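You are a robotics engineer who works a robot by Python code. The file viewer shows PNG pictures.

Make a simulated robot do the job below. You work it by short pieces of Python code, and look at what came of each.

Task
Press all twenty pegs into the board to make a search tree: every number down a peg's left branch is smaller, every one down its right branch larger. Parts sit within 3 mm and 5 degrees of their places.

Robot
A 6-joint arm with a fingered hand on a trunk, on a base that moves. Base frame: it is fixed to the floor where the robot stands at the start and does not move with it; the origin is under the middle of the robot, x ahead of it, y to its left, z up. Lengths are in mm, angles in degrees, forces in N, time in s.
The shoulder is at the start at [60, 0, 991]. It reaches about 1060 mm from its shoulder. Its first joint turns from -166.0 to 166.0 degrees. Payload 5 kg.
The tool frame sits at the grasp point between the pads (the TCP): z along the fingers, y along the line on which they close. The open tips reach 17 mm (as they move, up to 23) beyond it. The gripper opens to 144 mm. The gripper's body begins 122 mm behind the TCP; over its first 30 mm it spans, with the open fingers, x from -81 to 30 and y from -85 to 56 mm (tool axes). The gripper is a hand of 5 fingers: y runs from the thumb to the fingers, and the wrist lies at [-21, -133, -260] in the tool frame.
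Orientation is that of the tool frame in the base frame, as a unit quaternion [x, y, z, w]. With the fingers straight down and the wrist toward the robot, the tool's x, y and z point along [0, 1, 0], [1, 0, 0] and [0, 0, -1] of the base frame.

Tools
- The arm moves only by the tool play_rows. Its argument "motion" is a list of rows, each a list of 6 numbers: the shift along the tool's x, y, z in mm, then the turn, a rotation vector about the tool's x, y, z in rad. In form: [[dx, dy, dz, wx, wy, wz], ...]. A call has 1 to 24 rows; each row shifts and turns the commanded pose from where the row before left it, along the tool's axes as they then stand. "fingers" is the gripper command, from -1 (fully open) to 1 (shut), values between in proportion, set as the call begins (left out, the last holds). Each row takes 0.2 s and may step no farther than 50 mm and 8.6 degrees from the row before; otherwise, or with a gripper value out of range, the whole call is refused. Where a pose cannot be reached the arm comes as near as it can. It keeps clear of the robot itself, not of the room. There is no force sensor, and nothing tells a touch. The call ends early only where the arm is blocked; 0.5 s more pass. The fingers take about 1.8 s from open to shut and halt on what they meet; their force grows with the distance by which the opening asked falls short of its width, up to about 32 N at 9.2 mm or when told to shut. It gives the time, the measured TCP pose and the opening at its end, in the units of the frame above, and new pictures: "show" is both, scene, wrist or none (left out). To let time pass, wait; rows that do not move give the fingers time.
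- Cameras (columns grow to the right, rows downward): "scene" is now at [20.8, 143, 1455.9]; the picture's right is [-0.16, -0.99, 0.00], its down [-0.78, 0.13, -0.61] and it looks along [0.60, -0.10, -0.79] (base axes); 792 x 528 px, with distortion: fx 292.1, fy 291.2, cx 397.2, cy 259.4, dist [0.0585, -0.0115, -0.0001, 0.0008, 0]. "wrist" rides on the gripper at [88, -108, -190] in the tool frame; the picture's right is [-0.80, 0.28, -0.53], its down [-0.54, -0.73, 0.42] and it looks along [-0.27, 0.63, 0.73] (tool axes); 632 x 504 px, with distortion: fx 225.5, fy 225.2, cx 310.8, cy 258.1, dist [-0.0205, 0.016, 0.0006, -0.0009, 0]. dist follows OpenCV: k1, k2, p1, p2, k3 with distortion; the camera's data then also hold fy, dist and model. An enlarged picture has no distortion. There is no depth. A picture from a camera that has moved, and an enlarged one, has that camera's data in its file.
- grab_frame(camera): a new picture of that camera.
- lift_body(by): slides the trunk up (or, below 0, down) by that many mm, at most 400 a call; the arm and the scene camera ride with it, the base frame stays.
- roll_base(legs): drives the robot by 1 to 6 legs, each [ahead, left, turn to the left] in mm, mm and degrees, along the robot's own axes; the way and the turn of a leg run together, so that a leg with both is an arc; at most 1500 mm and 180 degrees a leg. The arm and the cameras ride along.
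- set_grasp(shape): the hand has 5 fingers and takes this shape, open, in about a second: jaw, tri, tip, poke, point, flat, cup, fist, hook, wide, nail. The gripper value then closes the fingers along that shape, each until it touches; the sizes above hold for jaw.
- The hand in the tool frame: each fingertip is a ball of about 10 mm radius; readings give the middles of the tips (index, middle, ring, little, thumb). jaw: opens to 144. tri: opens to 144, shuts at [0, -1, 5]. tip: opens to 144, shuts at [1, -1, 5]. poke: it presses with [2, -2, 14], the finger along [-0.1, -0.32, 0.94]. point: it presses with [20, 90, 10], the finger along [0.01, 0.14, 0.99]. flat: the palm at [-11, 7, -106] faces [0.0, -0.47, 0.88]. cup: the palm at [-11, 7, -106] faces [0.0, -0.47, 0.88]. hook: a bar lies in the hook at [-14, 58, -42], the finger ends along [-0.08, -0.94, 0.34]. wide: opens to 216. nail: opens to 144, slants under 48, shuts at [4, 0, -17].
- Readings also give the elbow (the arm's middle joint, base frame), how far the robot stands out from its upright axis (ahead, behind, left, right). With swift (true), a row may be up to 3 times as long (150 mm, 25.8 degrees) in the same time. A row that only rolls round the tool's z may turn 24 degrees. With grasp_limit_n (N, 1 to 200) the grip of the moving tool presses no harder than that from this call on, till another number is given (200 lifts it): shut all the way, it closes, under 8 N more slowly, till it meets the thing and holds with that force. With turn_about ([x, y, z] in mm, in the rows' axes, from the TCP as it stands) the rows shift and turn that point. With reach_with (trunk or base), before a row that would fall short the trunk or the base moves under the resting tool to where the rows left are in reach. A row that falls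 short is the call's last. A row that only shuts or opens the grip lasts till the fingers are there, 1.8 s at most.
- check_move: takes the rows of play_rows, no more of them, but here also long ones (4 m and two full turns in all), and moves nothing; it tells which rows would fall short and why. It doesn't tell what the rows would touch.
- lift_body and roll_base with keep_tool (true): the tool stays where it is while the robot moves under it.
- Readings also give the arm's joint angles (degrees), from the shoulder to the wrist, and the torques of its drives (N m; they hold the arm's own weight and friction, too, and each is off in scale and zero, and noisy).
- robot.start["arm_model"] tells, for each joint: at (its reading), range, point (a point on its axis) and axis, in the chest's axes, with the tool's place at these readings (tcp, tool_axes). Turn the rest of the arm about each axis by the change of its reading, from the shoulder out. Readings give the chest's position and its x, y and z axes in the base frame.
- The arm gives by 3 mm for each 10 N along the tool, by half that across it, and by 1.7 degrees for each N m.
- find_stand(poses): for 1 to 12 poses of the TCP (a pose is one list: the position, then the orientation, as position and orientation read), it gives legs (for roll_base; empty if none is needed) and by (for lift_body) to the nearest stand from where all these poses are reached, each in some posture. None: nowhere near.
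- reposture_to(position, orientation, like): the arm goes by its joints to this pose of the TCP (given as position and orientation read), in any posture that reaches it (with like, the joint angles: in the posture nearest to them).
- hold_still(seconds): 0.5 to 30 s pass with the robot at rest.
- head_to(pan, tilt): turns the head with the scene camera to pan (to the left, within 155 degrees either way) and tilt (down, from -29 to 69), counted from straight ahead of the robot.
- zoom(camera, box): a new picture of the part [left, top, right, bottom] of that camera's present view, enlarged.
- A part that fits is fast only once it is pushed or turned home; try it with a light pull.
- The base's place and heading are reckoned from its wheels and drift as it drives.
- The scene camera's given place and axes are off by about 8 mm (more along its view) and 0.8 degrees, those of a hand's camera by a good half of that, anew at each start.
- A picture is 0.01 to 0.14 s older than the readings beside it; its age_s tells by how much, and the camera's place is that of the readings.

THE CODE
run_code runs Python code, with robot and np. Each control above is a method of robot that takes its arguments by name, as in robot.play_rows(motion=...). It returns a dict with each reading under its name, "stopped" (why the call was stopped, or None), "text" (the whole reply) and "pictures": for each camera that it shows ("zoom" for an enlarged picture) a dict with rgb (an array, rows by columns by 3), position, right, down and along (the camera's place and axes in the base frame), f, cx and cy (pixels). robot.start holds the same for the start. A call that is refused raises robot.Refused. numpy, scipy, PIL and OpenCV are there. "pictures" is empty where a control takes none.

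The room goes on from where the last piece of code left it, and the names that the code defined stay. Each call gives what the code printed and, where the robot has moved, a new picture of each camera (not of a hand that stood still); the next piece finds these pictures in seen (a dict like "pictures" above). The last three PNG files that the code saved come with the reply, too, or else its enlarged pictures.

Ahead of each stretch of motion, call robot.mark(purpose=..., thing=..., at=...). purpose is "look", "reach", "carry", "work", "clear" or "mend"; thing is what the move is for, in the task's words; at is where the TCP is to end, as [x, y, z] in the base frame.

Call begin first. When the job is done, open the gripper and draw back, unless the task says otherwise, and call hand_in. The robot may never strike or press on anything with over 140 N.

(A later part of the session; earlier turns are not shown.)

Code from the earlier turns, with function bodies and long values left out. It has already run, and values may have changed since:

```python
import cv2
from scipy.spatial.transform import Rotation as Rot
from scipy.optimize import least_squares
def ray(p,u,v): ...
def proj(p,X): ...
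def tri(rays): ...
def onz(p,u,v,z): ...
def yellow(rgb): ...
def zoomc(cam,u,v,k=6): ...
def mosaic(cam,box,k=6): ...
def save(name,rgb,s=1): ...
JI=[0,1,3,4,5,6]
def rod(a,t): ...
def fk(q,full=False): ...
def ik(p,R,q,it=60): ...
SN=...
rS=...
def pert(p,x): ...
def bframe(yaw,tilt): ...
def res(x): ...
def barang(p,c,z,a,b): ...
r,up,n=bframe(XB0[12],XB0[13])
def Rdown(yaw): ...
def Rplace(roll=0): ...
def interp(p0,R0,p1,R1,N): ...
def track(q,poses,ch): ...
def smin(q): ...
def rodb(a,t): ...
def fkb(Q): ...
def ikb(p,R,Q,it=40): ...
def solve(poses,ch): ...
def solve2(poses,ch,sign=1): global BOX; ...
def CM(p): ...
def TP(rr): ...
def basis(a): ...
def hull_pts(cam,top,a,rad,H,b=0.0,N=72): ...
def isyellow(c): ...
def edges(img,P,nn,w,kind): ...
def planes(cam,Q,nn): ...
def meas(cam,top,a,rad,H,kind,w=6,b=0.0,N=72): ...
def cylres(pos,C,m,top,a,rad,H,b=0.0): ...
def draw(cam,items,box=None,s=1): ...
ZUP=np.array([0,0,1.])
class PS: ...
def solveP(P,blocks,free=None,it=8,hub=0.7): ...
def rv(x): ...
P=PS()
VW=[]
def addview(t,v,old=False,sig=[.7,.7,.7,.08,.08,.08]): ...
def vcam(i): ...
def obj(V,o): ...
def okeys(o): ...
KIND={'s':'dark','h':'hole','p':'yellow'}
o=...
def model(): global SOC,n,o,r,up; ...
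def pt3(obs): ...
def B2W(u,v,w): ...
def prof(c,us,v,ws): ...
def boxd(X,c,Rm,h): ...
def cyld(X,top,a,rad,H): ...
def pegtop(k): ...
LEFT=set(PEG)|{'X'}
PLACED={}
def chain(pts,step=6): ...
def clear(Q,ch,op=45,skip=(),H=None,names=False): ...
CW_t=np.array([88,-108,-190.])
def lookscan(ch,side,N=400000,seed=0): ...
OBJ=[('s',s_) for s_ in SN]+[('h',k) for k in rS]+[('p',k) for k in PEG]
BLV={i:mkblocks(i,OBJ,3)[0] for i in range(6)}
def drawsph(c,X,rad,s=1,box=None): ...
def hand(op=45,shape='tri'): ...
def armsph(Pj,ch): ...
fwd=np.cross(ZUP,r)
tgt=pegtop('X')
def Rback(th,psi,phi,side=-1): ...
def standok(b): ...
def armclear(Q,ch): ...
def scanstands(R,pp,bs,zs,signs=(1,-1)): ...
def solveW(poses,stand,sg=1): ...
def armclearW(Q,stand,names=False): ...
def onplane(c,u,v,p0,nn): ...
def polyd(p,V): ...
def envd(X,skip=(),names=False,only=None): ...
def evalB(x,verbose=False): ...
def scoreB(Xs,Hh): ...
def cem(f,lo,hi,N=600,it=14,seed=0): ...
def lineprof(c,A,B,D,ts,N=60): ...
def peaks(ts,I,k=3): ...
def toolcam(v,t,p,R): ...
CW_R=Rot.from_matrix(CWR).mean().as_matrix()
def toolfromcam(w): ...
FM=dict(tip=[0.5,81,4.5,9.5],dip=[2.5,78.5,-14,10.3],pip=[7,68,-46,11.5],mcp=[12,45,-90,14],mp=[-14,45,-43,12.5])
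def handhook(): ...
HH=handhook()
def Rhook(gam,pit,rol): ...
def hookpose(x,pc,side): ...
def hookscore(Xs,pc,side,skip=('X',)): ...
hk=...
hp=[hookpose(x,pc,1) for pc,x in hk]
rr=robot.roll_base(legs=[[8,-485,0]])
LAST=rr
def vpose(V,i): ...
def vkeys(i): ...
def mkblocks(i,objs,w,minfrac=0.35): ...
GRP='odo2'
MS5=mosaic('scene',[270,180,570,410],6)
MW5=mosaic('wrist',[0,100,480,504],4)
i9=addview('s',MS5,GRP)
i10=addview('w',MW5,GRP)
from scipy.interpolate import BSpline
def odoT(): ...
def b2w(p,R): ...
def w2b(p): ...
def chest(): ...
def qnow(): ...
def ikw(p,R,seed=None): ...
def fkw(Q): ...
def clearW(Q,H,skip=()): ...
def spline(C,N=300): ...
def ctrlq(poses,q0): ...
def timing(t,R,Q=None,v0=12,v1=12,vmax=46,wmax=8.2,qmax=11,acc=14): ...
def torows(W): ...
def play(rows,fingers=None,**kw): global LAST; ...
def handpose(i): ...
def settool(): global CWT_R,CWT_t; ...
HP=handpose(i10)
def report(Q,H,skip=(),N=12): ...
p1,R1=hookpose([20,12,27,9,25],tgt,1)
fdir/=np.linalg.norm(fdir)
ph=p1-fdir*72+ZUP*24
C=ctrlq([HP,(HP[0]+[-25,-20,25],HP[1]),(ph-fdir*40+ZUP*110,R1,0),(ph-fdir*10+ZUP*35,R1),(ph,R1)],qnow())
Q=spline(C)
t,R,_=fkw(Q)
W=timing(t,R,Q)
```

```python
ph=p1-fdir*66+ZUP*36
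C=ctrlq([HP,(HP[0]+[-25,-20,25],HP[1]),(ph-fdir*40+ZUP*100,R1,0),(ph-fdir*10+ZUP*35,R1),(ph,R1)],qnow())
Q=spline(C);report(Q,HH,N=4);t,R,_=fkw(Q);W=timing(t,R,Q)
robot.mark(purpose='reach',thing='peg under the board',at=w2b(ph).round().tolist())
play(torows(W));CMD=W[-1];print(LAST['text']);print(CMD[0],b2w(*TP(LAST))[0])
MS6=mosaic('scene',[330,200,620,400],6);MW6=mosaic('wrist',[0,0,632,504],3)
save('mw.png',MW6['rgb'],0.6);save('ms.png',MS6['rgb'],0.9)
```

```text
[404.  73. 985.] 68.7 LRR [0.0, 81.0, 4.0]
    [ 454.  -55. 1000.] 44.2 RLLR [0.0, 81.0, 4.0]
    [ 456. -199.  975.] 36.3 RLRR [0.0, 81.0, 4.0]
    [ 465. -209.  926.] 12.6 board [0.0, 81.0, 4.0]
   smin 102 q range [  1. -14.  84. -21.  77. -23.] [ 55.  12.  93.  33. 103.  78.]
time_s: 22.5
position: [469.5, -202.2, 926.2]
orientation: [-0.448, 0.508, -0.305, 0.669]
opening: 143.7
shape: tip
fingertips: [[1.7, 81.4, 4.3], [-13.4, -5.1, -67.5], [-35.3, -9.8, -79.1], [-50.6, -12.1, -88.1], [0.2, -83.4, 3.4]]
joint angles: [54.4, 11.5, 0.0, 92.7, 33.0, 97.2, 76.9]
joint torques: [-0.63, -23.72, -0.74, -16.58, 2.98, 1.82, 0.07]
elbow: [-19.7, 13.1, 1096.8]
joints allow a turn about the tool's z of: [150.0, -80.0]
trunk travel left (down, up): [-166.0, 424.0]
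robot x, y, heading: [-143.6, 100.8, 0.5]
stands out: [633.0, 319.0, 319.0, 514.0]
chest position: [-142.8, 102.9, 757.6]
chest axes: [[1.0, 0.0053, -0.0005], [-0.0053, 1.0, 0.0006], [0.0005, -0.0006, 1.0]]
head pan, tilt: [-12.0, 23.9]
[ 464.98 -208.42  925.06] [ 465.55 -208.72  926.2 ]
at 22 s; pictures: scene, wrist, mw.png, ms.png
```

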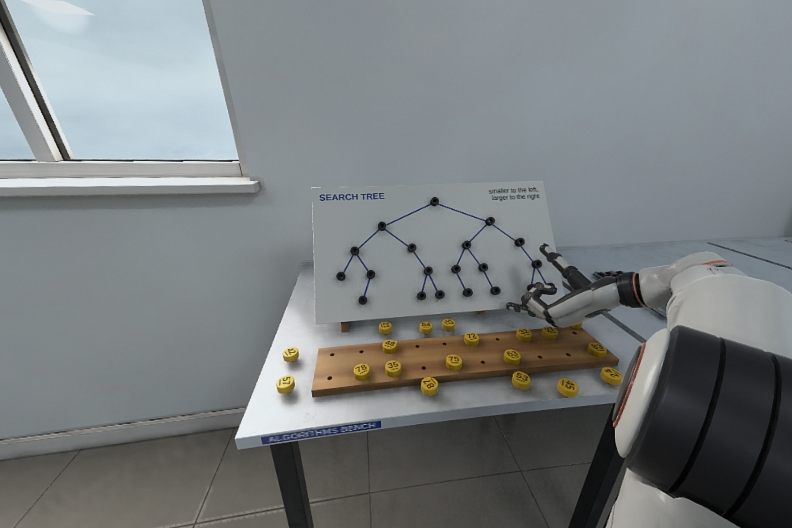

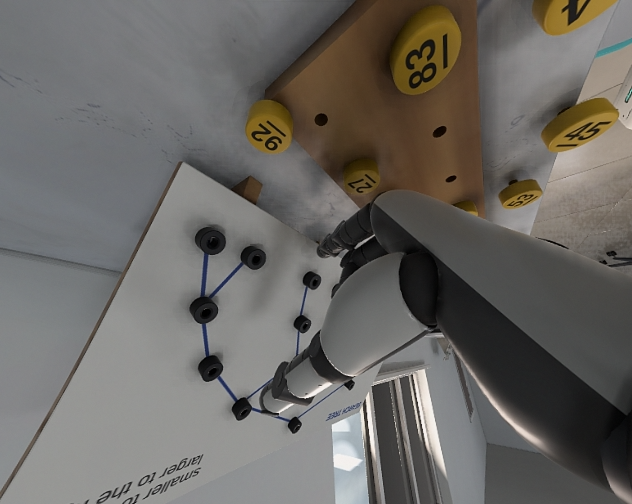

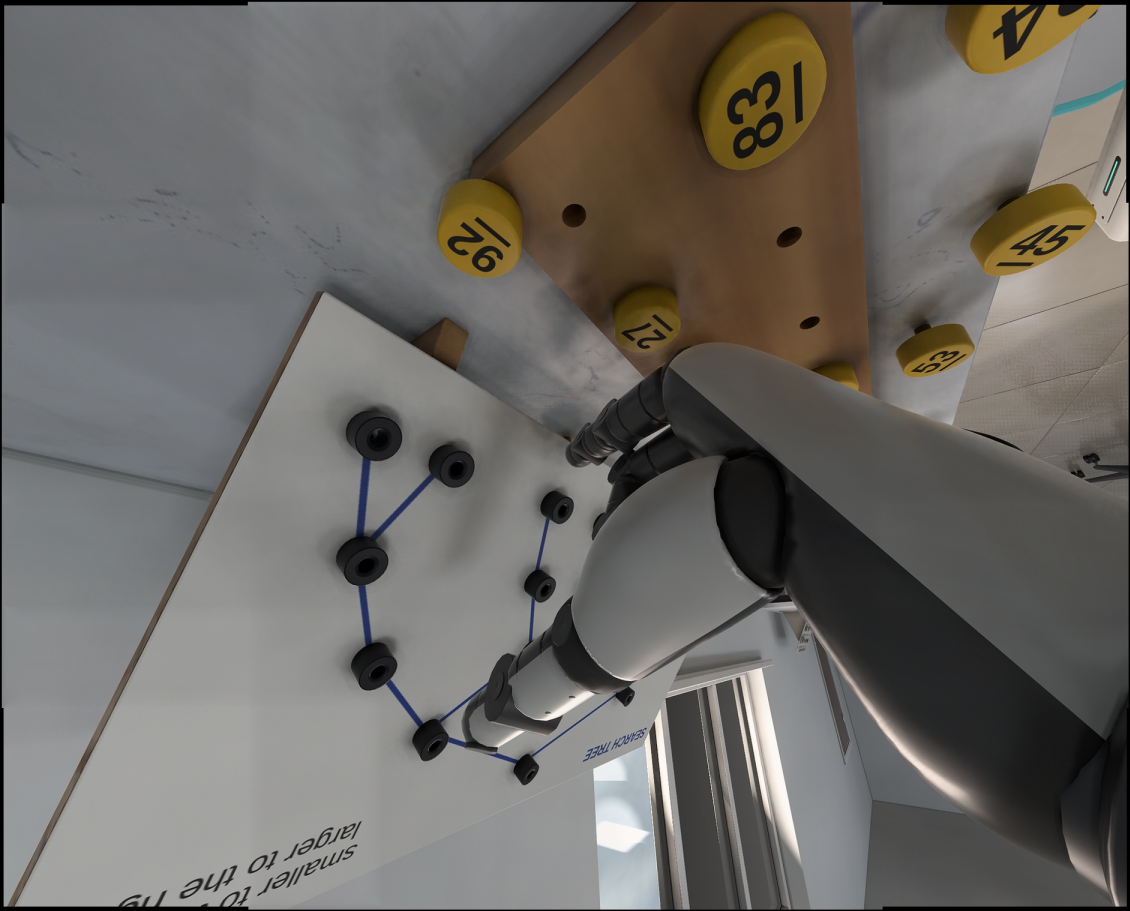

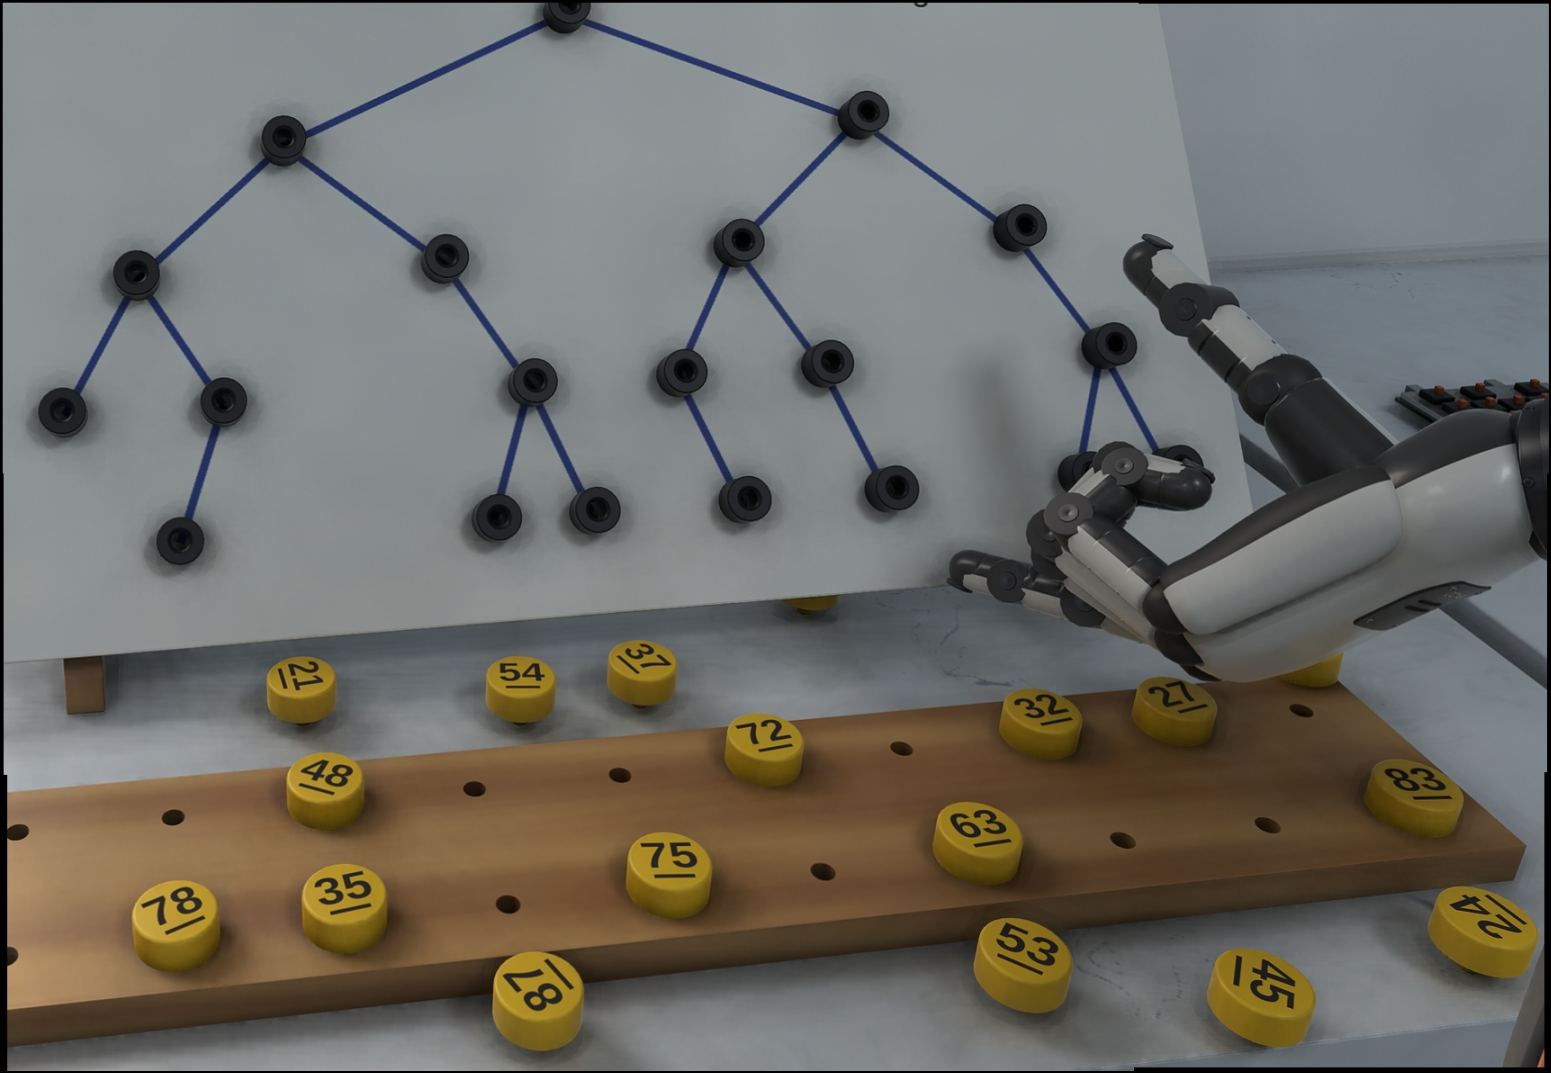

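```python
i11=addview('s',MS6,GRP);i12=addview('w',MW6,GRP)
for w in(14,7,3):
    for i in(i11,i12):
        BLV[i]=mkblocks(i,OBJ,w)[0];res_=solveP(P,BLV[i],free=[('v',i)],hub=w/5)
        if w==3:print(res_,P.v[('v',i)])
print(solveP(P,sum([BLV[i] for i in BLV if i not in(7,8)],[]),it=4,hub=.6));model();settool()
for k in['ms','mw','B','K','pd','pz','sd','odo2',('v',i11),('v',i12),'sRRRR']:print(k,P.v[k],P.sd[k])
HP=handpose(i12);print(HP[0],CMD[0],np.degrees(Rot.from_matrix(CMD[1].T@HP[1]).as_rotvec()))
c=vcam(i11);X=HH[:,:3]@HP[1].T+HP[0]
g=lambda im:(255*(im/255.)**0.6).astype(np.uint8)
cg=dict(c);cg['rgb']=g(c['rgb'])
a=drawsph(cg,X,HH[:,3],3,[1030,440,1530,790])
for k in FM:
    x=(proj(c,HP[1]@np.array(FM[k][:3])+HP[0])[0]-[1030,440])*3;cv2.circle(a,(int(x[0]),int(x[1])),3,(0,255,0),-1)
save('ov.png',a)
```

```text
(np.float64(0.10968090553144144), 2061) [ 0.34 -0.35 -0.08 -0.02  0.01 -0.01]
(np.float64(0.16612969856085838), 836) [ 0.04  8.81  2.93  0.03 -0.18 -0.04]
(np.float64(0.10172532088684468), 19533)
ms [ 2.33  2.95 -0.59  0.15 -0.68 -0.03] [1.07 0.67 1.27 0.04 0.05 0.05]
mw [ 3.29  2.51  3.92  0.12  0.22 -0.05] [0.85 0.87 1.13 0.04 0.04 0.05]
B [  -4.15   35.03  654.62  -26.8  1090.32] [0.06 0.02 1.45 0.86 1.04]
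K [415.95 274.06 819.37  -4.16  62.8   65.79] [1.11 1.1  1.37 0.06 0.13 0.14]
pd [15.86 14.3   0.99] [0.03 0.12 0.1 ]
pz [833.1  827.11] [1.35 1.36]
sd [10.86 13.8 ] [0.02 0.06]
odo2 [-1.15 -0.49 -0.72] [0.58 0.53 0.05]
('v', 11) [ 0.1  -0.26 -0.22 -0.01  0.01 -0.01] [0.43 0.45 0.39 0.04 0.03 0.05]
('v', 12) [ 0.23  0.34 -0.26  0.02 -0.12 -0.03] [0.59 0.68 0.59 0.05 0.04 0.06]
sRRRR [ 285.5  -255.29] [0.6  0.54]
[ 464.93 -208.71  925.54] [ 464.98 -208.42  925.06] [-0.02 -0.08 -0.23]
at 22 s; pictures: ov.png
```

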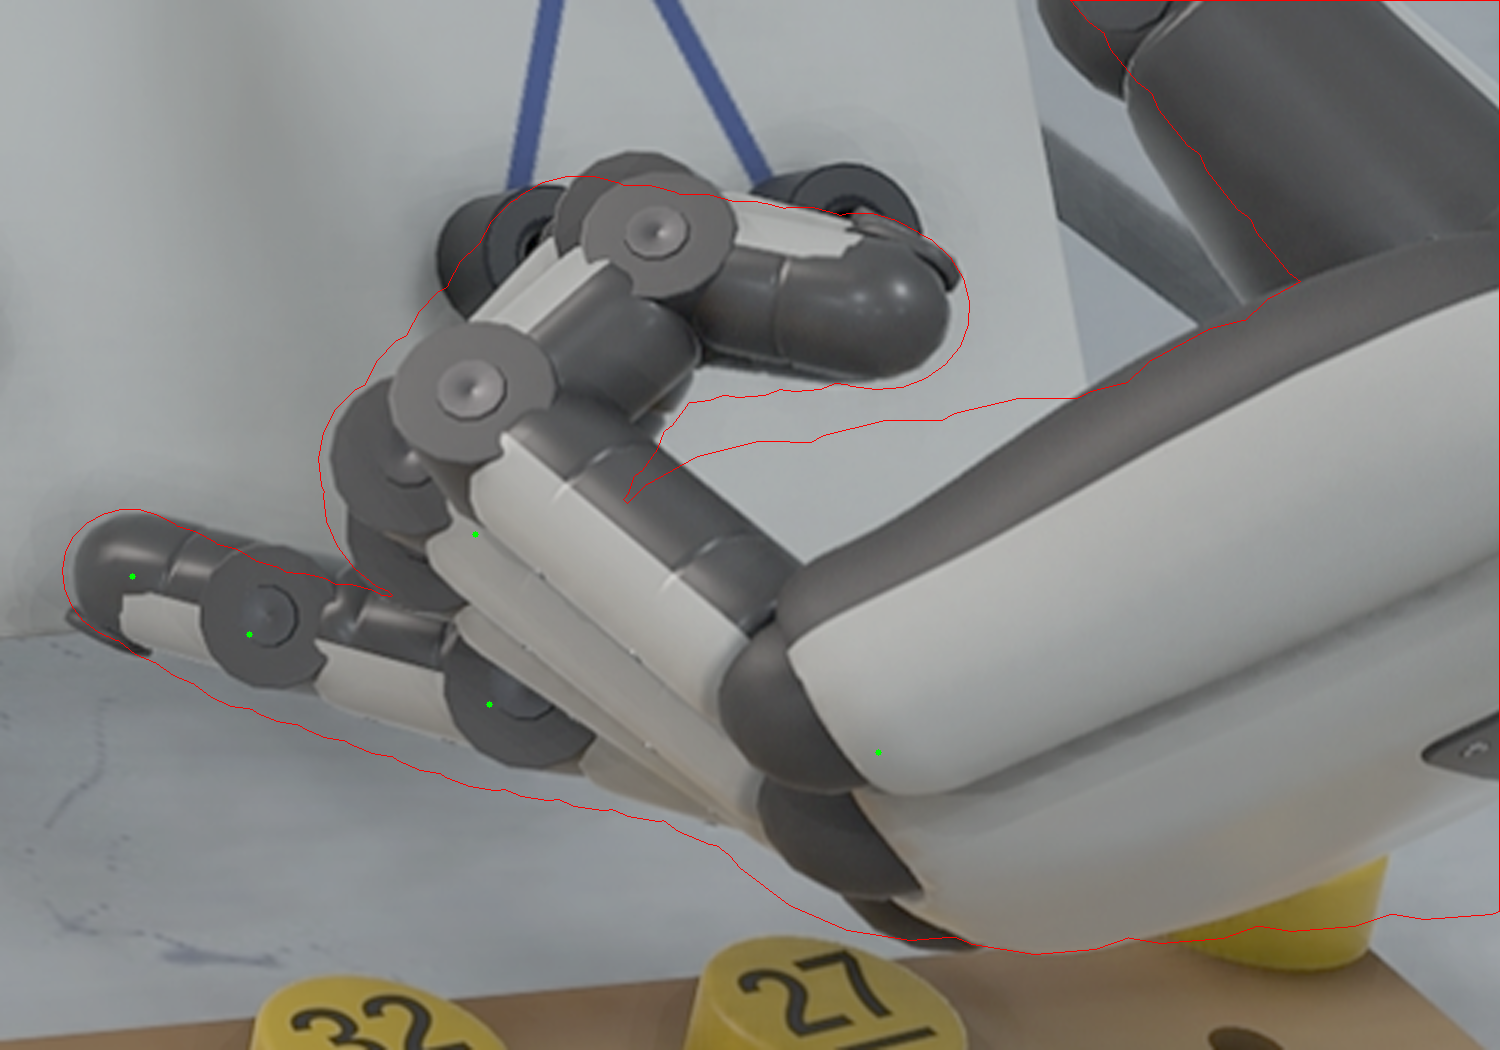

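```python
def zcam(i,cam,u,v,k=6):
    z=zoomc(cam,u,v,k);c=vcam(i);c.update(rgb=z['rgb'],f=z['f'],cx=z['cx'],cy=z['cy']);return c
def intool(c,hp):
    c=dict(c);c['position']=hp[1].T@(c['position']-hp[0])
    for k in('right','down','along'):c[k]=hp[1].T@c[k]
    return c
zw=intool(zcam(i12,'wrist',350,235),HP);zs=intool(c,HP)
zg=dict(zw);zg['rgb']=(255*(zw['rgb']/255.)**0.5).astype(np.uint8)
a=drawsph(zg,HH[:40,:3],HH[:40,3],2);save('ov.png',a)
```

```text
at 22 s; pictures: ov.png
```

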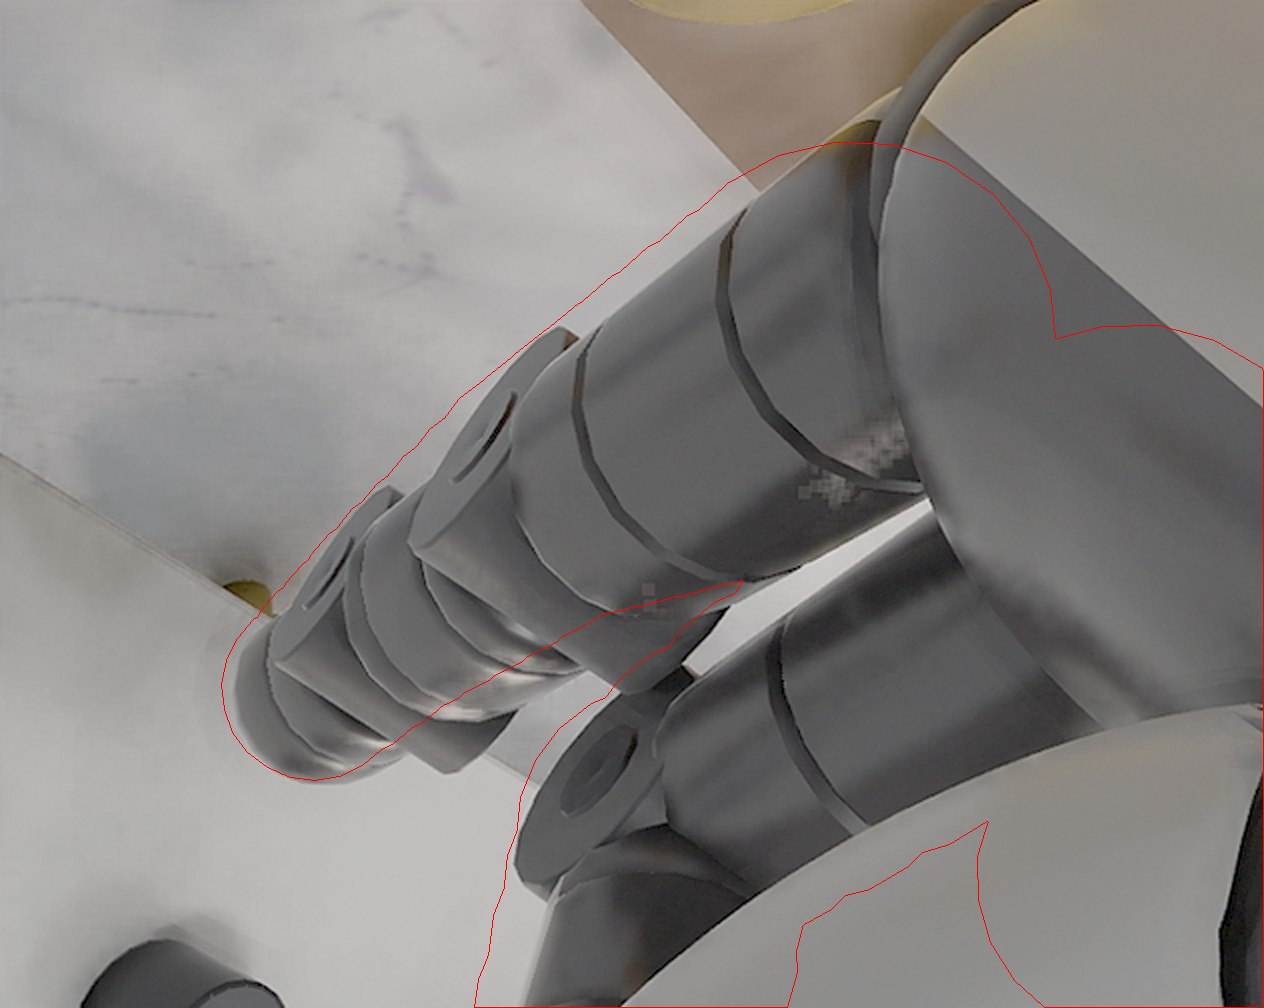

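```python
def S3(u,v):return np.array([1030+(u+0.5)/3-0.5,440+(v+0.5)/3-0.5])
def W2(u,v):return np.array([(u+.5)/2-.5,(v+.5)/2-.5])
def d2circle(cam,uv,cen,a,rad):
    e1,e2=basis(a);t=np.linspace(0,2*np.pi,721);pts=proj(cam,cen+rad*(np.outer(np.cos(t),e1)+np.outer(np.sin(t),e2)))
    j=np.linalg.norm(pts-uv,axis=1).argmin();j=min(j,719);tg=pts[j+1]-pts[j];tg/=np.linalg.norm(tg);return tg[0]*(uv-pts[j])[1]-tg[1]*(uv-pts[j])[0]
obsJ=dict(dip=dict(wc=(333,574),wr=[(390,487),(274,655),(283,663)],wu=[(445,772),(462,771),(515,716)],sc=(267,616),sr=[(200,622),(270,688),(262,545),(334,610)]),
 pip=dict(wc=(490,437),wr=[(563,328),(412,540),(422,546)],wu=[(628,695),(650,690),(728,612)],sc=(525,685),sr=[(444,690),(535,767),(590,738),(470,745)]))
def fj(x):
    a=np.array([1,x[0],x[1]]);a/=np.linalg.norm(a);out=[]
    for k,y in zip(obsJ,(x[2:7],x[7:12])):
        O=obsJ[k];cen,rad,w=y[:3],y[3],y[4]
        out+=list(proj(zw,cen+a*w/2)[0]-W2(*O['wc']))+list(proj(zs,cen-a*(w/2+.4))[0]-S3(*O['sc']))
        out+=[d2circle(zw,W2(*q),cen+a*w/2,a,rad) for q in O['wr']]+[d2circle(zw,W2(*q),cen-a*w/2,a,rad) for q in O['wu']]+[d2circle(zs,S3(*q),cen-a*w/2,a,rad) for q in O['sr']]
    return np.array(out)
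s=least_squares(fj,[0.05,0.1,2.5,76,-16,10,20,7,65,-49,11.5,22],diff_step=1e-3,x_scale=[.01,.01]+[1]*10);print(s.x,np.abs(s.fun).max());JX=s.x
def dray(cam,uv,X):
    a,d=ray(cam,*uv);return np.linalg.norm(np.cross(X-a,d))
tw=[(270,615),(240,655),(234,695),(255,750),(300,780),(345,783)];ts_=[(135,513),(95,530),(75,575),(82,605)]
s=least_squares(lambda x:[dray(zw,W2(*q),x[:3])-x[3] for q in tw]+[dray(zs,S3(*q),x[:3])-x[3] for q in ts_],[1,81,4,9]);print('tip',s.x,s.fun)
for q in[(67,618),(150,655),(215,664),(320,697),(460,744),(583,775),(720,824)]:print(q,onplane(zs,*S3(*q),np.array([2 if q[0]<300 else 6,0,0.]),np.array([1.,0,0])))
print('mPIP disc',tri([ray(zw,*W2(598,772)),ray(zs,*S3(425,530))]))
for nm,q,x_ in[('lPIP',(472,390),-78),('lDIP',(657,231),-68),('rPIP',(410,457),-49),('lMCP',(800,705),-70),('rMCP',(850,810),-42),('back low',(960,948),-14),('back low2',(1050,953),-14),('back3',(1250,893),-20),('back4',(1490,812),-25),('mPIPlow',(430,610),-24)]:print(nm,onplane(zs,*S3(*q),np.array([x_,0,0.]),np.array([1.,0,0])))
print(zs['position'])
```

```text
[  0.05   0.1    2.21  72.57 -18.99   9.87  19.89   6.41  60.69 -53.04  10.88  22.05] 1.1940760017334957
tip [-0.05 79.94  2.06  9.77] [-0.02  0.03  0.01  0.08  0.07  0.07 -0.23 -0.    0.03 -0.03]
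(67, 618) [ 2.   92.17 11.11]
(150, 655) [ 2.   89.27 -2.76]
(215, 664) [  2.    84.7  -11.83]
(320, 697) [  6.    80.72 -25.32]
(460, 744) [  6.    74.6  -45.61]
(583, 775) [  6.    68.3  -61.95]
(720, 824) [  6.    63.16 -80.37]
mPIP disc (array([ -9.97,  50.63, -35.94]), [2.022567070016409, 2.022567070016369])
lPIP [-78.    16.7  -66.42]
lDIP [-68.    -9.76 -70.76]
rPIP [-49.    33.86 -48.4 ]
lMCP [ -70.     28.36 -115.09]
rMCP [ -42.     41.43 -113.86]
back low [ -14.     54.13 -121.22]
back low2 [ -14.     48.4  -130.04]
back3 [ -20.     27.96 -146.91]
back4 [ -25.      4.62 -164.61]
mPIPlow [-24.    54.63 -47.97]
[-687.77 -100.36 -392.26]
at 22 s; pictures: none, as the robot has not moved
```

```python
AJ=np.array([1,0.05,0.1]);AJ/=np.linalg.norm(AJ)
def drum(c,rad,w,a=AJ,N=14):
    e1,e2=basis(a);t=np.linspace(0,2*np.pi,N,endpoint=False)
    return [np.r_[np.array(c)+a*s_*(w/2-1)+(rad-1)*(np.cos(x)*e1+np.sin(x)*e2),1.1] for x in t for s_ in(-1,0,1)]
def handhook():
    tip,dip,pip=(0,80.3,2.5,9.8),(2.2,72.6,-19,9.6),(6.4,60.7,-53,10)
    S=list(np.linspace(tip,dip,7))+list(np.linspace(dip,pip,12))+drum(dip[:3],9.9,20,N=20)+drum(pip[:3],10.9,22,N=20)+[np.array([0,88,7,3.]),np.array([-4,88,5,3.]),np.array([4,88,5,3.])]
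    n0=len(S)
    S+=chain([(6.4,60.7,-53,10.8),(12,41,-106,12)])+drum((-15,45,-45),11,23,np.array([1.,0,0]))+drum((-13.5,10,-45),10,20,np.array([1.,0,0]))
    S+=chain([(-14,43,-110,13),(-15,45,-45,11),(-13.5,10,-45,10.5),(-13,-6,-69,10)])
    S+=chain([(-41,41,-113,13),(-38,35,-50,13.5),(-37,0,-52,13),(-35,-11,-80,10)])+chain([(-67,29,-115,12),(-68,18,-66,13),(-58,-8,-70,12),(-52,-13,-90,10)])
    S+=chain([(0,-82,3.5,10.5),(2,-70,-22,14),(4,-58,-55,17),(8,-45,-110,22)])
    for x,y in((14,36),(-12,38),(-38,34),(-62,22)):S+=chain([(x,y,-118,17),(x,y-27,-142,18),(x*0.7-7,-25,-162,22)])
    S+=chain([(-21,-60,-175,36),(-21,-133,-260,42)])+[np.array([95,-117,-199.5,20])]+chain([(80,-114,-203,12),(0,-95,-205,12)])
    return np.array(S),n0
HH,NF=handhook();TIP=np.array([0,80.3,2.5]);FA=np.array([-0.11,0.33,0.937]);FA/=np.linalg.norm(FA)
fwd=np.cross(ZUP,r);tgt=pegtop('X');ZT=P.v['pz'][1]-25.1;print(tgt,ZT,ZT-o[2],B2W(100,-302.7,-26.2))
def Rhook(gam,pit,rol):
    """gam,pit: heading and downward slope of the finger itself"""
    xx=AJ-FA*(AJ@FA);xx/=np.linalg.norm(xx);F=np.array([xx,np.cross(FA,xx),FA]).T
    R=np.array([np.cross(-ZUP,fwd),-ZUP,fwd]).T
    return rod(ZUP,np.radians(gam))@rod(r,np.radians(-pit))@R@rod(ZUP,np.radians(rol))@F.T
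def hookpose(x,pc,side=1):
    be,h,gam,pit,rol=x;R=Rhook(gam,pit,rol);b=np.radians(be)
    tp=pc+25.7*(np.sin(b)*fwd+side*np.cos(b)*r);tp[2]=ZT+h
    return tp-R@TIP,R
need=np.where(np.arange(len(HH))<NF,0.5,2.5)
def hookscore(Xs,pc,skip=('X',42,57,21,54,48,78,35,87)+tuple(SN[:10])):
    ps=[hookpose(x,pc) for x in Xs];X=np.einsum('nij,kj->nki',np.array([b for a,b in ps]),HH[:,:3])+np.array([a for a,b in ps])[:,None]
    d=envd(X,skip)-HH[:,3];dp=cyld(X,pc,ZUP,16,25)-HH[:,3]
    return (d-need).min(1),dp.min(1),d,X
for dep,lat in[(0,0),(8,20),(16,32),(24,40),(40,50)]:
    pc=tgt-fwd*dep-r*lat
    def f(Xs):
        d,dp,_,_=hookscore(Xs,pc);return Xs[:,0]+25*np.minimum(d,0)+25*np.minimum(dp+0.15,0)
    x=cem(f,np.array([0,10.5,-5,-5,-30]),np.array([80,16,80,35,30]),N=200,it=12)
    d,dp,dd,X=hookscore([x],pc);nm=envd(X[0],('X',),True)[1];seen_=set();L=[]
    for j in np.argsort(dd[0]-need)[:60]:
        key=(nm[j],j<NF)
        if key not in seen_:seen_.add(key);L.append((HH[j,:3].round().tolist(),round(float(dd[0,j]),1),str(nm[j])))
    print(dep,x,d,dp,L)
```

```text
[ 516.62 -116.86  827.11] 802.0137928791945 -288.301692158053 [ 495.49 -115.5   827.4 ]
0 [ 4.64 10.62 42.47 10.37 19.06] [-1.7] [-0.13] [([4.0, 68.0, -31.0], -1.2, 'board'), ([4.0, 88.0, 5.0], -0.7, 'table'), ([-4.0, 52.0, -38.0], 1.8, 'board'), ([14.0, 22.0, -130.0], 2.7, '27'), ([-41.0, 41.0, -113.0], 3.0, '32'), ([14.0, 36.0, -118.0], 5.0, 'rack')]
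8 [ 9.6  11.08  5.67 11.83  4.35] [-0.] [-0.1] [([-7.0, 65.0, -15.0], 0.5, 'board'), ([4.0, 88.0, 5.0], 0.5, 'table'), ([11.0, 46.0, -93.0], 3.4, 'rack'), ([-41.0, 41.0, -113.0], 4.1, '72')]
16 [ 5.38 12.09 13.04 16.38 -2.72] [0.18] [-0.1] [([1.0, 76.0, -8.0], 0.7, 'board'), ([-4.0, 88.0, 5.0], 1.1, 'table'), ([-67.0, 29.0, -115.0], 7.0, '72'), ([9.0, 51.0, -80.0], 10.0, 'rack'), ([14.0, 36.0, -118.0], 10.8, '32')]
24 [14.81 11.62 19.04 15.5  -1.11] [0.29] [-0.1] [([-4.0, 88.0, 5.0], 0.8, 'table'), ([1.0, 78.0, -5.0], 2.3, 'board'), ([14.0, 36.0, -118.0], 6.5, '32'), ([9.0, 51.0, -80.0], 7.7, 'rack'), ([-67.0, 27.0, -107.0], 9.4, '72')]
40 [70.83 11.93 66.9   8.15 23.66] [0.1] [-0.1] [([4.0, 88.0, 5.0], 0.6, 'table'), ([2.0, 64.0, -17.0], 0.6, 'board'), ([6.0, 61.0, -53.0], 3.3, 'board'), ([-38.0, 34.0, -118.0], 6.3, '32'), ([2.0, -73.0, -16.0], 7.2, 'RLR')]
at 22 s; pictures: none, as the robot has not moved
```

```python
from scipy.optimize import minimize
P.v['X']+=[0.3,-4]
for w in(8,4,3):
    b_=sum([mkblocks(i,[('p','X')],w,0.05)[0] for i in(2,4,6,9,11,12)],[]);res_=solveP(P,b_,free=['X'],hub=w/5)
print(len(b_),res_,P.v['X'],P.sd['X']);tgt=pegtop('X');print('depth',(tgt-B2W(100,-302.7,-26.2))@fwd)
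def hookd(x,pc,Hm,nf,skip=()):
    p,R=hookpose(x,pc);X=Hm[:,:3]@R.T+p
    d=envd(X,('X',42,57,21,54,48,78,35,87,24,45,53,83)+tuple(SN[:10])+tuple(skip))-Hm[:,3];return d,cyld(X,pc,ZUP,16,25)-Hm[:,3],X
def opthook(pc,Hm,nf,cf=0.3,cb=2.0,skip=(),starts=([20,11,27,8,0],[25,11,35,7,-20],[20,11,35,9,20]),verbose=True):
    need=np.where(np.arange(len(Hm))<nf,cf,cb);best=None
    def con(x):
        d,dp,_=hookd(x,pc,Hm,nf,skip);return np.r_[d-need,dp[1:]+0.2]
    for x0 in starts:
        s=minimize(lambda x:-x[0]*0.1+2e-4*x[4]**2*0.1,x0,method='SLSQP',constraints=dict(type='ineq',fun=con),bounds=[(-10,88),(10,17),(0,85),(-5,35),(-45,45)],options=dict(maxiter=60,eps=1e-3))
        v=s.x[0]+50*min(con(s.x).min()+0.03,0)
        if best is None or v>best[0]:best=(v,s.x)
    x=best[1];d,dp,X=hookd(x,pc,Hm,nf,skip);nm=envd(X,('X',)+tuple(skip),True)[1];seen_=set();L=[]
    for j in np.argsort(d-need)[:60]:
        key=(nm[j],j<nf)
        if key not in seen_ and d[j]-need[j]<1:seen_.add(key);L.append((Hm[j,:3].round().tolist(),round(float(d[j]),1),str(nm[j])))
    if verbose:print('  ',x.round(1),L)
    return x
caps=np.array([h for h in HH if h[3]>4]);NC=19
for nm_,Hm,nf in[('drums',HH,NF),('caps',caps,NC)]:
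    for skip in[(),(27,32)]:
        print(nm_,skip)
        for dep,lat in[(0,0),(8,20),(16,32),(24,40)]:opthook(tgt-fwd*dep-r*lat,Hm,nf,skip=skip)
```

```text
5 (np.float64(0.10728293026551927), 82) [ 517.24 -120.94] [0.1  0.15]
depth 22.086318416762065
drums ()
   [20. 11. 35.  9. 20.] [([-4.0, 52.0, -38.0], -2.1, 'board'), ([14.0, 22.0, -130.0], -1.5, '27'), ([4.0, 67.0, -34.0], -1.8, 'board'), ([-12.0, 38.0, -118.0], 1.0, '32'), ([14.0, 36.0, -118.0], 1.0, 'rack'), ([4.0, 88.0, 5.0], -0.3, 'table')]
   [20. 11. 35.  9. 20.] [([-12.0, 38.0, -118.0], -9.1, '32'), ([14.0, 36.0, -118.0], -1.7, 'rack'), ([-6.0, 63.0, -21.0], -1.3, 'board'), ([4.0, 88.0, 5.0], -0.3, 'table')]
   [20.  11.  14.6 14.2  4.7] [([14.0, 36.0, -118.0], 2.0, '32'), ([11.0, 65.0, -13.0], 0.3, 'board'), ([4.0, 88.0, 5.0], 0.3, 'table')]
   [29.7 11.2 24.3 16.5  6.1] [([14.0, 36.0, -118.0], 2.0, '32'), ([1.0, 75.0, -12.0], 0.3, 'board'), ([4.0, 88.0, 5.0], 0.3, 'table')]
drums (27, 32)
   [17.2 10.9 37.2  8.7 16.3] [([-4.0, 52.0, -38.0], -1.6, 'board'), ([4.0, 67.0, -34.0], -1.4, 'board'), ([14.0, 36.0, -118.0], 1.2, 'rack'), ([4.0, 88.0, 5.0], -0.2, 'table')]
   [16.7 10.8 17.4 10.8  4.4] [([-12.0, 38.0, -118.0], 1.2, 'rack'), ([3.0, 72.0, -22.0], 0.3, 'board'), ([4.0, 88.0, 5.0], 0.3, 'table')]
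   [29.4 11.  24.  10.7  6.5] [([2.0, 64.0, -17.0], 0.3, 'board'), ([14.0, 36.0, -118.0], 2.0, 'rack'), ([4.0, 88.0, 5.0], 0.3, 'table')]
   [43.6 11.  38.2 10.7  6.5] [([2.0, 64.0, -17.0], 0.3, 'board'), ([14.0, 36.0, -118.0], 2.0, 'rack'), ([4.0, 88.0, 5.0], 0.3, 'table')]
caps ()
   [ 6.  10.2 43.5  7.8 31.9] [([14.0, 22.0, -130.0], 2.0, '27'), ([-15.0, 45.0, -45.0], 2.0, 'board'), ([0.0, 80.0, 2.0], 0.3, 'table'), ([4.0, 68.0, -31.0], 0.3, 'board'), ([14.0, 36.0, -118.0], 2.2, 'rack')]
   [11.2 10.2 34.7 11.2 38.8] [([3.0, 72.0, -22.0], 0.3, 'board'), ([14.0, 36.0, -118.0], 2.0, 'rack'), ([0.0, 80.0, 2.0], 0.3, 'table'), ([-12.0, 38.0, -118.0], 2.0, '32')]
   [27.4 10.2 39.4 11.1 38.1] [([3.0, 72.0, -22.0], 0.3, 'board'), ([0.0, -82.0, 4.0], 2.0, 'board'), ([-12.0, 38.0, -118.0], 2.0, '32'), ([0.0, 80.0, 2.0], 0.3, 'table')]
   [49.4 10.2 43.7 10.7 35.8] [([-12.0, 38.0, -118.0], 2.0, '32'), ([0.0, -82.0, 4.0], 2.0, 'board'), ([3.0, 70.0, -25.0], 0.3, 'board'), ([0.0, 80.0, 2.0], 0.3, 'table')]
caps (27, 32)
   [ 9.9 10.2 42.7  7.4 24.2] [([-15.0, 45.0, -45.0], 2.0, 'board'), ([0.0, 80.0, 2.0], 0.3, 'table'), ([4.0, 67.0, -34.0], 0.3, 'board'), ([14.0, 36.0, -118.0], 2.0, 'rack')]
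   [28.9 10.2 42.7  7.4 24.2] [([-15.0, 45.0, -45.0], 2.0, 'board'), ([0.0, 80.0, 2.0], 0.3, 'table'), ([4.0, 67.0, -34.0], 0.3, 'board'), ([-12.0, 38.0, -118.0], 2.0, 'rack')]
   [36.2 10.2 30.7 11.   6.5] [([0.0, 80.0, 2.0], 0.3, 'table'), ([14.0, 36.0, -118.0], 2.0, 'rack'), ([3.0, 72.0, -22.0], 0.3, 'board')]
   [62.7 10.2 57.2  6.8 11.4] [([-41.0, 41.0, -113.0], 2.0, 'rack'), ([-15.0, 45.0, -45.0], 2.0, 'board'), ([4.0, 66.0, -38.0], 0.3, 'board'), ([0.0, 80.0, 2.0], 0.3, 'table')]
at 22 s; pictures: none, as the robot has not moved
```

```python
E0=B2W(100,-302.7,-26.2);E0=E0+r*((tgt-E0)@r);E0[2]=ZT      # table point under the rear edge, in front of the peg
def tippose(lat,dep,h,gam,pit,rol):
    R=Rhook(gam,pit,rol);return E0+r*lat+fwd*dep+ZUP*h-R@TIP,R
SK=('X',42,57,21,48,78,35,87,24,45,53,83)+tuple(SN[:9])
def tipd(x,lat,Hm,skip=()):
    p,R=tippose(lat,*x);X=Hm[:,:3]@R.T+p;return envd(X,SK+tuple(skip))-Hm[:,3],X
def maxdep(lat,gr,Hm,nf,cf=0.,cb=1.5,starts=None,rr_=(-55,45)):
    need=np.where(np.arange(len(Hm))<nf,cf,cb);best=None
    for g0 in np.linspace(gr[0],gr[1],3):
      for r0 in(rr_[0]*.7,0,rr_[1]*.7):
        con=lambda x:tipd(x,lat,Hm)[0]-need
        s=minimize(lambda x:-x[0]*0.1,[15,10.5,g0,13,r0],method='SLSQP',constraints=dict(type='ineq',fun=con),bounds=[(0,60),(9,17),gr,(0,35),rr_],options=dict(maxiter=50,eps=1e-3))
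        v=s.x[0]+50*min(con(s.x).min()+0.03,0)
        if best is None or v>best[0]:best=(v,s.x)
    x=best[1];d,X=tipd(x,lat,Hm);nm=envd(X,('X',),True)[1];seen_=set();L=[]
    for j in np.argsort(d-need)[:60]:
        key=(nm[j],j<nf)
        if key not in seen_ and d[j]-need[j]<0.5 and j>=nf:seen_.add(key);L.append((Hm[j,:3].round().tolist(),round(float(d[j]),1),str(nm[j])))
    print('  ',lat,x.round(1),L);return x
print('R->L');[maxdep(l,(12,55),caps,NC) for l in(26,15,0,-15,-30)]
print('L->R');[maxdep(l,(-55,-12),caps,NC) for l in(-26,-15,0,15,30)];
```

```text
R->L
   26 [27.1  9.9 42.3  8.1 24.9] [([14.0, 22.0, -130.0], 1.5, '27'), ([-15.0, 45.0, -45.0], 1.5, 'board')]
   15 [27.   9.9 43.1  8.1 23.1] [([14.0, 16.0, -136.0], 1.5, '27'), ([-41.0, 41.0, -113.0], 1.5, '32'), ([-15.0, 45.0, -45.0], 1.5, 'board')]
   0 [26.5  9.9 44.5  8.  22.5] [([-12.0, 38.0, -118.0], 1.5, '32'), ([-15.0, 45.0, -45.0], 1.5, 'board')]
   -15 [27.3  9.9 12.  10.9  6.5] [([-12.0, 38.0, -118.0], 1.5, 'rack')]
   -30 [26.9  9.9 12.  11.  16.2] [([-41.0, 41.0, -113.0], 1.5, '72'), ([14.0, 36.0, -118.0], 1.5, 'rack')]
L->R
   -26 [ 21.6   9.9 -34.4  11.1  39.2] [([14.0, 29.0, -124.0], 1.5, '72'), ([-15.0, 45.0, -45.0], 1.5, 'board'), ([14.0, 36.0, -118.0], 1.5, 'rack')]
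   -15 [ 26.1   9.9 -12.   11.1  40.5] [([14.0, 36.0, -118.0], 1.5, '72')]
   0 [ 26.7   9.9 -12.   11.   19.7] [([14.0, 36.0, -118.0], 1.5, 'rack'), ([-12.0, 38.0, -118.0], 1.5, '72')]
   15 [ 26.8   9.9 -12.   11.   16.3] [([-15.0, 45.0, -45.0], 1.5, 'board'), ([14.0, 36.0, -118.0], 1.5, 'rack')]
   30 [ 26.8   9.9 -12.   11.   16.3] [([-15.0, 45.0, -45.0], 1.5, 'board'), ([14.0, 36.0, -118.0], 1.5, 'rack')]
at 22 s; pictures: none, as the robot has not moved
```

```python
def margin_pose(lat,dep,xprev,Hm=caps,nf=NC,reg=0.004,latfree=None,wf=0.45,cap=6):
    w=np.where(np.arange(len(Hm))<nf,wf,1.0)
    def con(y):return tipd([dep,*y[:4]],y[5],Hm)[0]-w*y[4]
    s=minimize(lambda y:-y[4]+reg*np.sum(((y[1:4]-xprev[1:4])*[1,1,1])**2)+reg*(y[5]-lat)**2+1e-3*(y[0]-xprev[0])**2,[*xprev[:4],0,lat],method='SLSQP',constraints=dict(type='ineq',fun=con),
       bounds=[(9,60),(-10,80),(0,35),(-10,50),(-5,cap),latfree or(lat,lat)],options=dict(maxiter=80,eps=1e-3))
    return s.x
x=np.array([10,42.3,8.1,24.9]);ENT=[];lat=28
for dep in(26.5,24,21,17,12,6,0,-8,-16,-26):
    y=margin_pose(lat,dep,x,latfree=(28,60));x=y[:4];lat=y[5];ENT.append((lat,dep,*x));print(dep,y)
p,R=HP;tp=p+R@TIP-E0;print('now',tp@r,tp@fwd,tp[2],np.degrees(np.arcsin(-(R@FA)[2])),np.degrees(np.arctan2(-(R@FA)@r,(R@FA)@fwd)))
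cw=intool(vcam(i12),HP);cw['rgb']=g(cw['rgb']);m=(caps[:,2]>-160)&(caps[:,1]>-10)
save('ov.png',drawsph(cw,caps[m,:3],caps[m,3],1.5,[900,500,1500,900]))
```

```text
26.5 [10.32 42.22  7.08 32.46  0.93 28.  ]
24 [10.42 43.64  7.24 35.57  1.15 28.  ]
21 [10.49 44.94  7.79 35.68  1.31 28.  ]
17 [10.63 46.06  8.81 36.02  1.63 28.  ]
12 [10.91 47.32 10.09 36.46  2.24 28.  ]
6 [11.47 50.39 11.22 36.22  3.48 28.  ]
0 [12.3  53.17 12.09 36.15  5.34 29.39]
-8 [15.04 54.77 13.56 36.16  6.   29.77]
-16 [15.7  55.68 14.96 36.16  6.   30.03]
-26 [17.04 55.85 15.66 36.16  6.   30.1 ]
now 57.36351857429073 -27.1660027408201 50.799284590255866 10.181095092969596 34.22727934610398
at 22 s; pictures: ov.png
```

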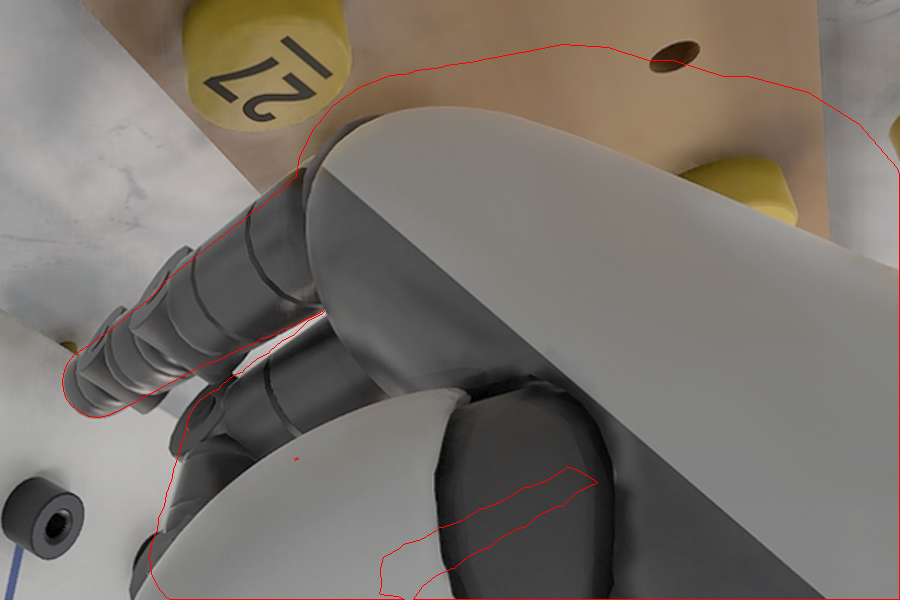

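```python
j=[i for i,h in enumerate(caps) if h[0]>0 and h[2]<-117 and h[3]>16.5 and h[1]>-30 and h[2]>-165]
for i in j:caps[i,0]-=np.interp(-caps[i,2],[118,142,162],[2,7,7])
def dense(poses,N=200,smooth=True):
    p0,R0=poses[0];Cc=[np.r_[p,Rot.from_matrix(R0.T@R).as_rotvec()] for p,R in poses];Cc=np.array(Cc)
    S=spline(Cc,N) if smooth else np.stack([np.interp(np.linspace(0,len(Cc)-1,N),np.arange(len(Cc)),Cc[:,k]) for k in range(6)],1)
    return S[:,:3],R0@Rot.from_rotvec(S[:,3:]).as_matrix()
def hclear(t,R,Hm,skip=(),N=6):
    X=np.einsum('nij,kj->nki',R[::4],Hm[:,:3])+t[::4,None];d,nm=envd(X,skip,True);d=d-Hm[:,3];j=d.argmin(1);dm=d.min(1)
    for ch_ in np.array_split(np.arange(len(dm)),N):
        k=ch_[dm[ch_].argmin()];print('   ',t[::4][k].round(),round(dm[k],1),nm[k,j[k]],Hm[j[k],:3].round())
def objs_now():
    return [('s',s_) for s_ in SN if s_ not in PLACED]+[('h',k) for k in rS]+[('p',k) for k in LEFT if k!='X']
def look(wbox=[0,0,632,504],wk=3,sbox=None,ws=(10,5,2.5)):
    global HP,IW,IS
    IW=addview('w',mosaic('wrist',wbox,wk),GRP)
    for w in ws:
        BLV[IW]=mkblocks(IW,objs_now(),w)[0];res_=solveP(P,BLV[IW],free=[('v',IW)],hub=w/5)
    HP=handpose(IW)
    if sbox is not None:
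        IS=addview('s',mosaic('scene',sbox,6),GRP)
        for w in(6,3):
            BLV[IS]=mkblocks(IS,objs_now(),w)[0];solveP(P,BLV[IS],free=[('v',IS)],hub=w/5)
    e=CMD[1].T@(HP[0]-CMD[0])
    print('fit %.2f/%d'%res_,'view corr',P.v[('v',IW)],'| hand-cmd world',HP[0]-CMD[0],'rot',np.degrees(Rot.from_matrix(HP[1]@CMD[1].T).as_rotvec()))
def run(t,R,fingers=None,Q=None,**kw):
    global CMD
    pk={k:kw.pop(k) for k in list(kw) if k in('grasp_limit_n',)}
    W=timing(t,R,Q,**kw);play(torows(W),fingers,**pk);CMD=W[-1];return len(W)-1
def tipstate(hp):
    p,R=hp;tp=p+R@TIP-E0;return np.array([tp@r,tp@fwd,tp[2],np.degrees(np.arctan2(-(R@FA)@r,(R@FA)@fwd)),np.degrees(np.arcsin(-(R@FA)[2]))])
CMD=HP
t,R=dense([CMD,tippose(45,-28,36,44,14,30),tippose(34,-24,18,51,15,30),tippose(31,-12,13,52,14,30)]);hclear(t,R,caps,('X',))
robot.mark(purpose='reach',thing='peg under the board',at=w2b(t[-1]).round().tolist())
print(run(t,R,v1=4,acc=6))
look(sbox=[440,260,590,370]);print(tipstate(HP),LAST['fingertips'][0])
def showhook(s=1.5):
    c=vcam(IS);c['rgb']=g(c['rgb']);m=caps[:,1]>50;a=drawsph(c,caps[m,:3]@HP[1].T+HP[0],caps[m,3],s);save('hs.png',a)
    z=zcam(IW,'wrist',335,235);z['rgb']=g(z['rgb']);save('hw.png',drawsph(z,caps[m,:3]@HP[1].T+HP[0],caps[m,3],1.3))
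showhook()
```

```text
[ 470. -202.  918.] 10.7 board [ 0. 80.  2.]
    [ 476. -196.  909.] 6.8 board [ 0. 80.  2.]
    [ 482. -190.  902.] 5.3 board [ 0. 80.  2.]
    [ 483. -189.  901.] 5.2 board [ 0. 80.  2.]
    [ 492. -183.  891.] 3.2 27 [  12.   36. -118.]
    [ 498. -181.  887.] -0.0 27 [  12.   36. -118.]
8
fit 0.16/774 view corr [-2.06 -0.04 -0.09 -0.02  0.02 -0.17] | hand-cmd world [ 0.11  0.17 -0.38] rot [ 0.15  0.27 -0.17]
[ 30.6  -12.17  12.79  51.91  14.07] [1.7, 81.4, 4.3]
at 24 s; pictures: scene, wrist, hs.png, hw.png
```

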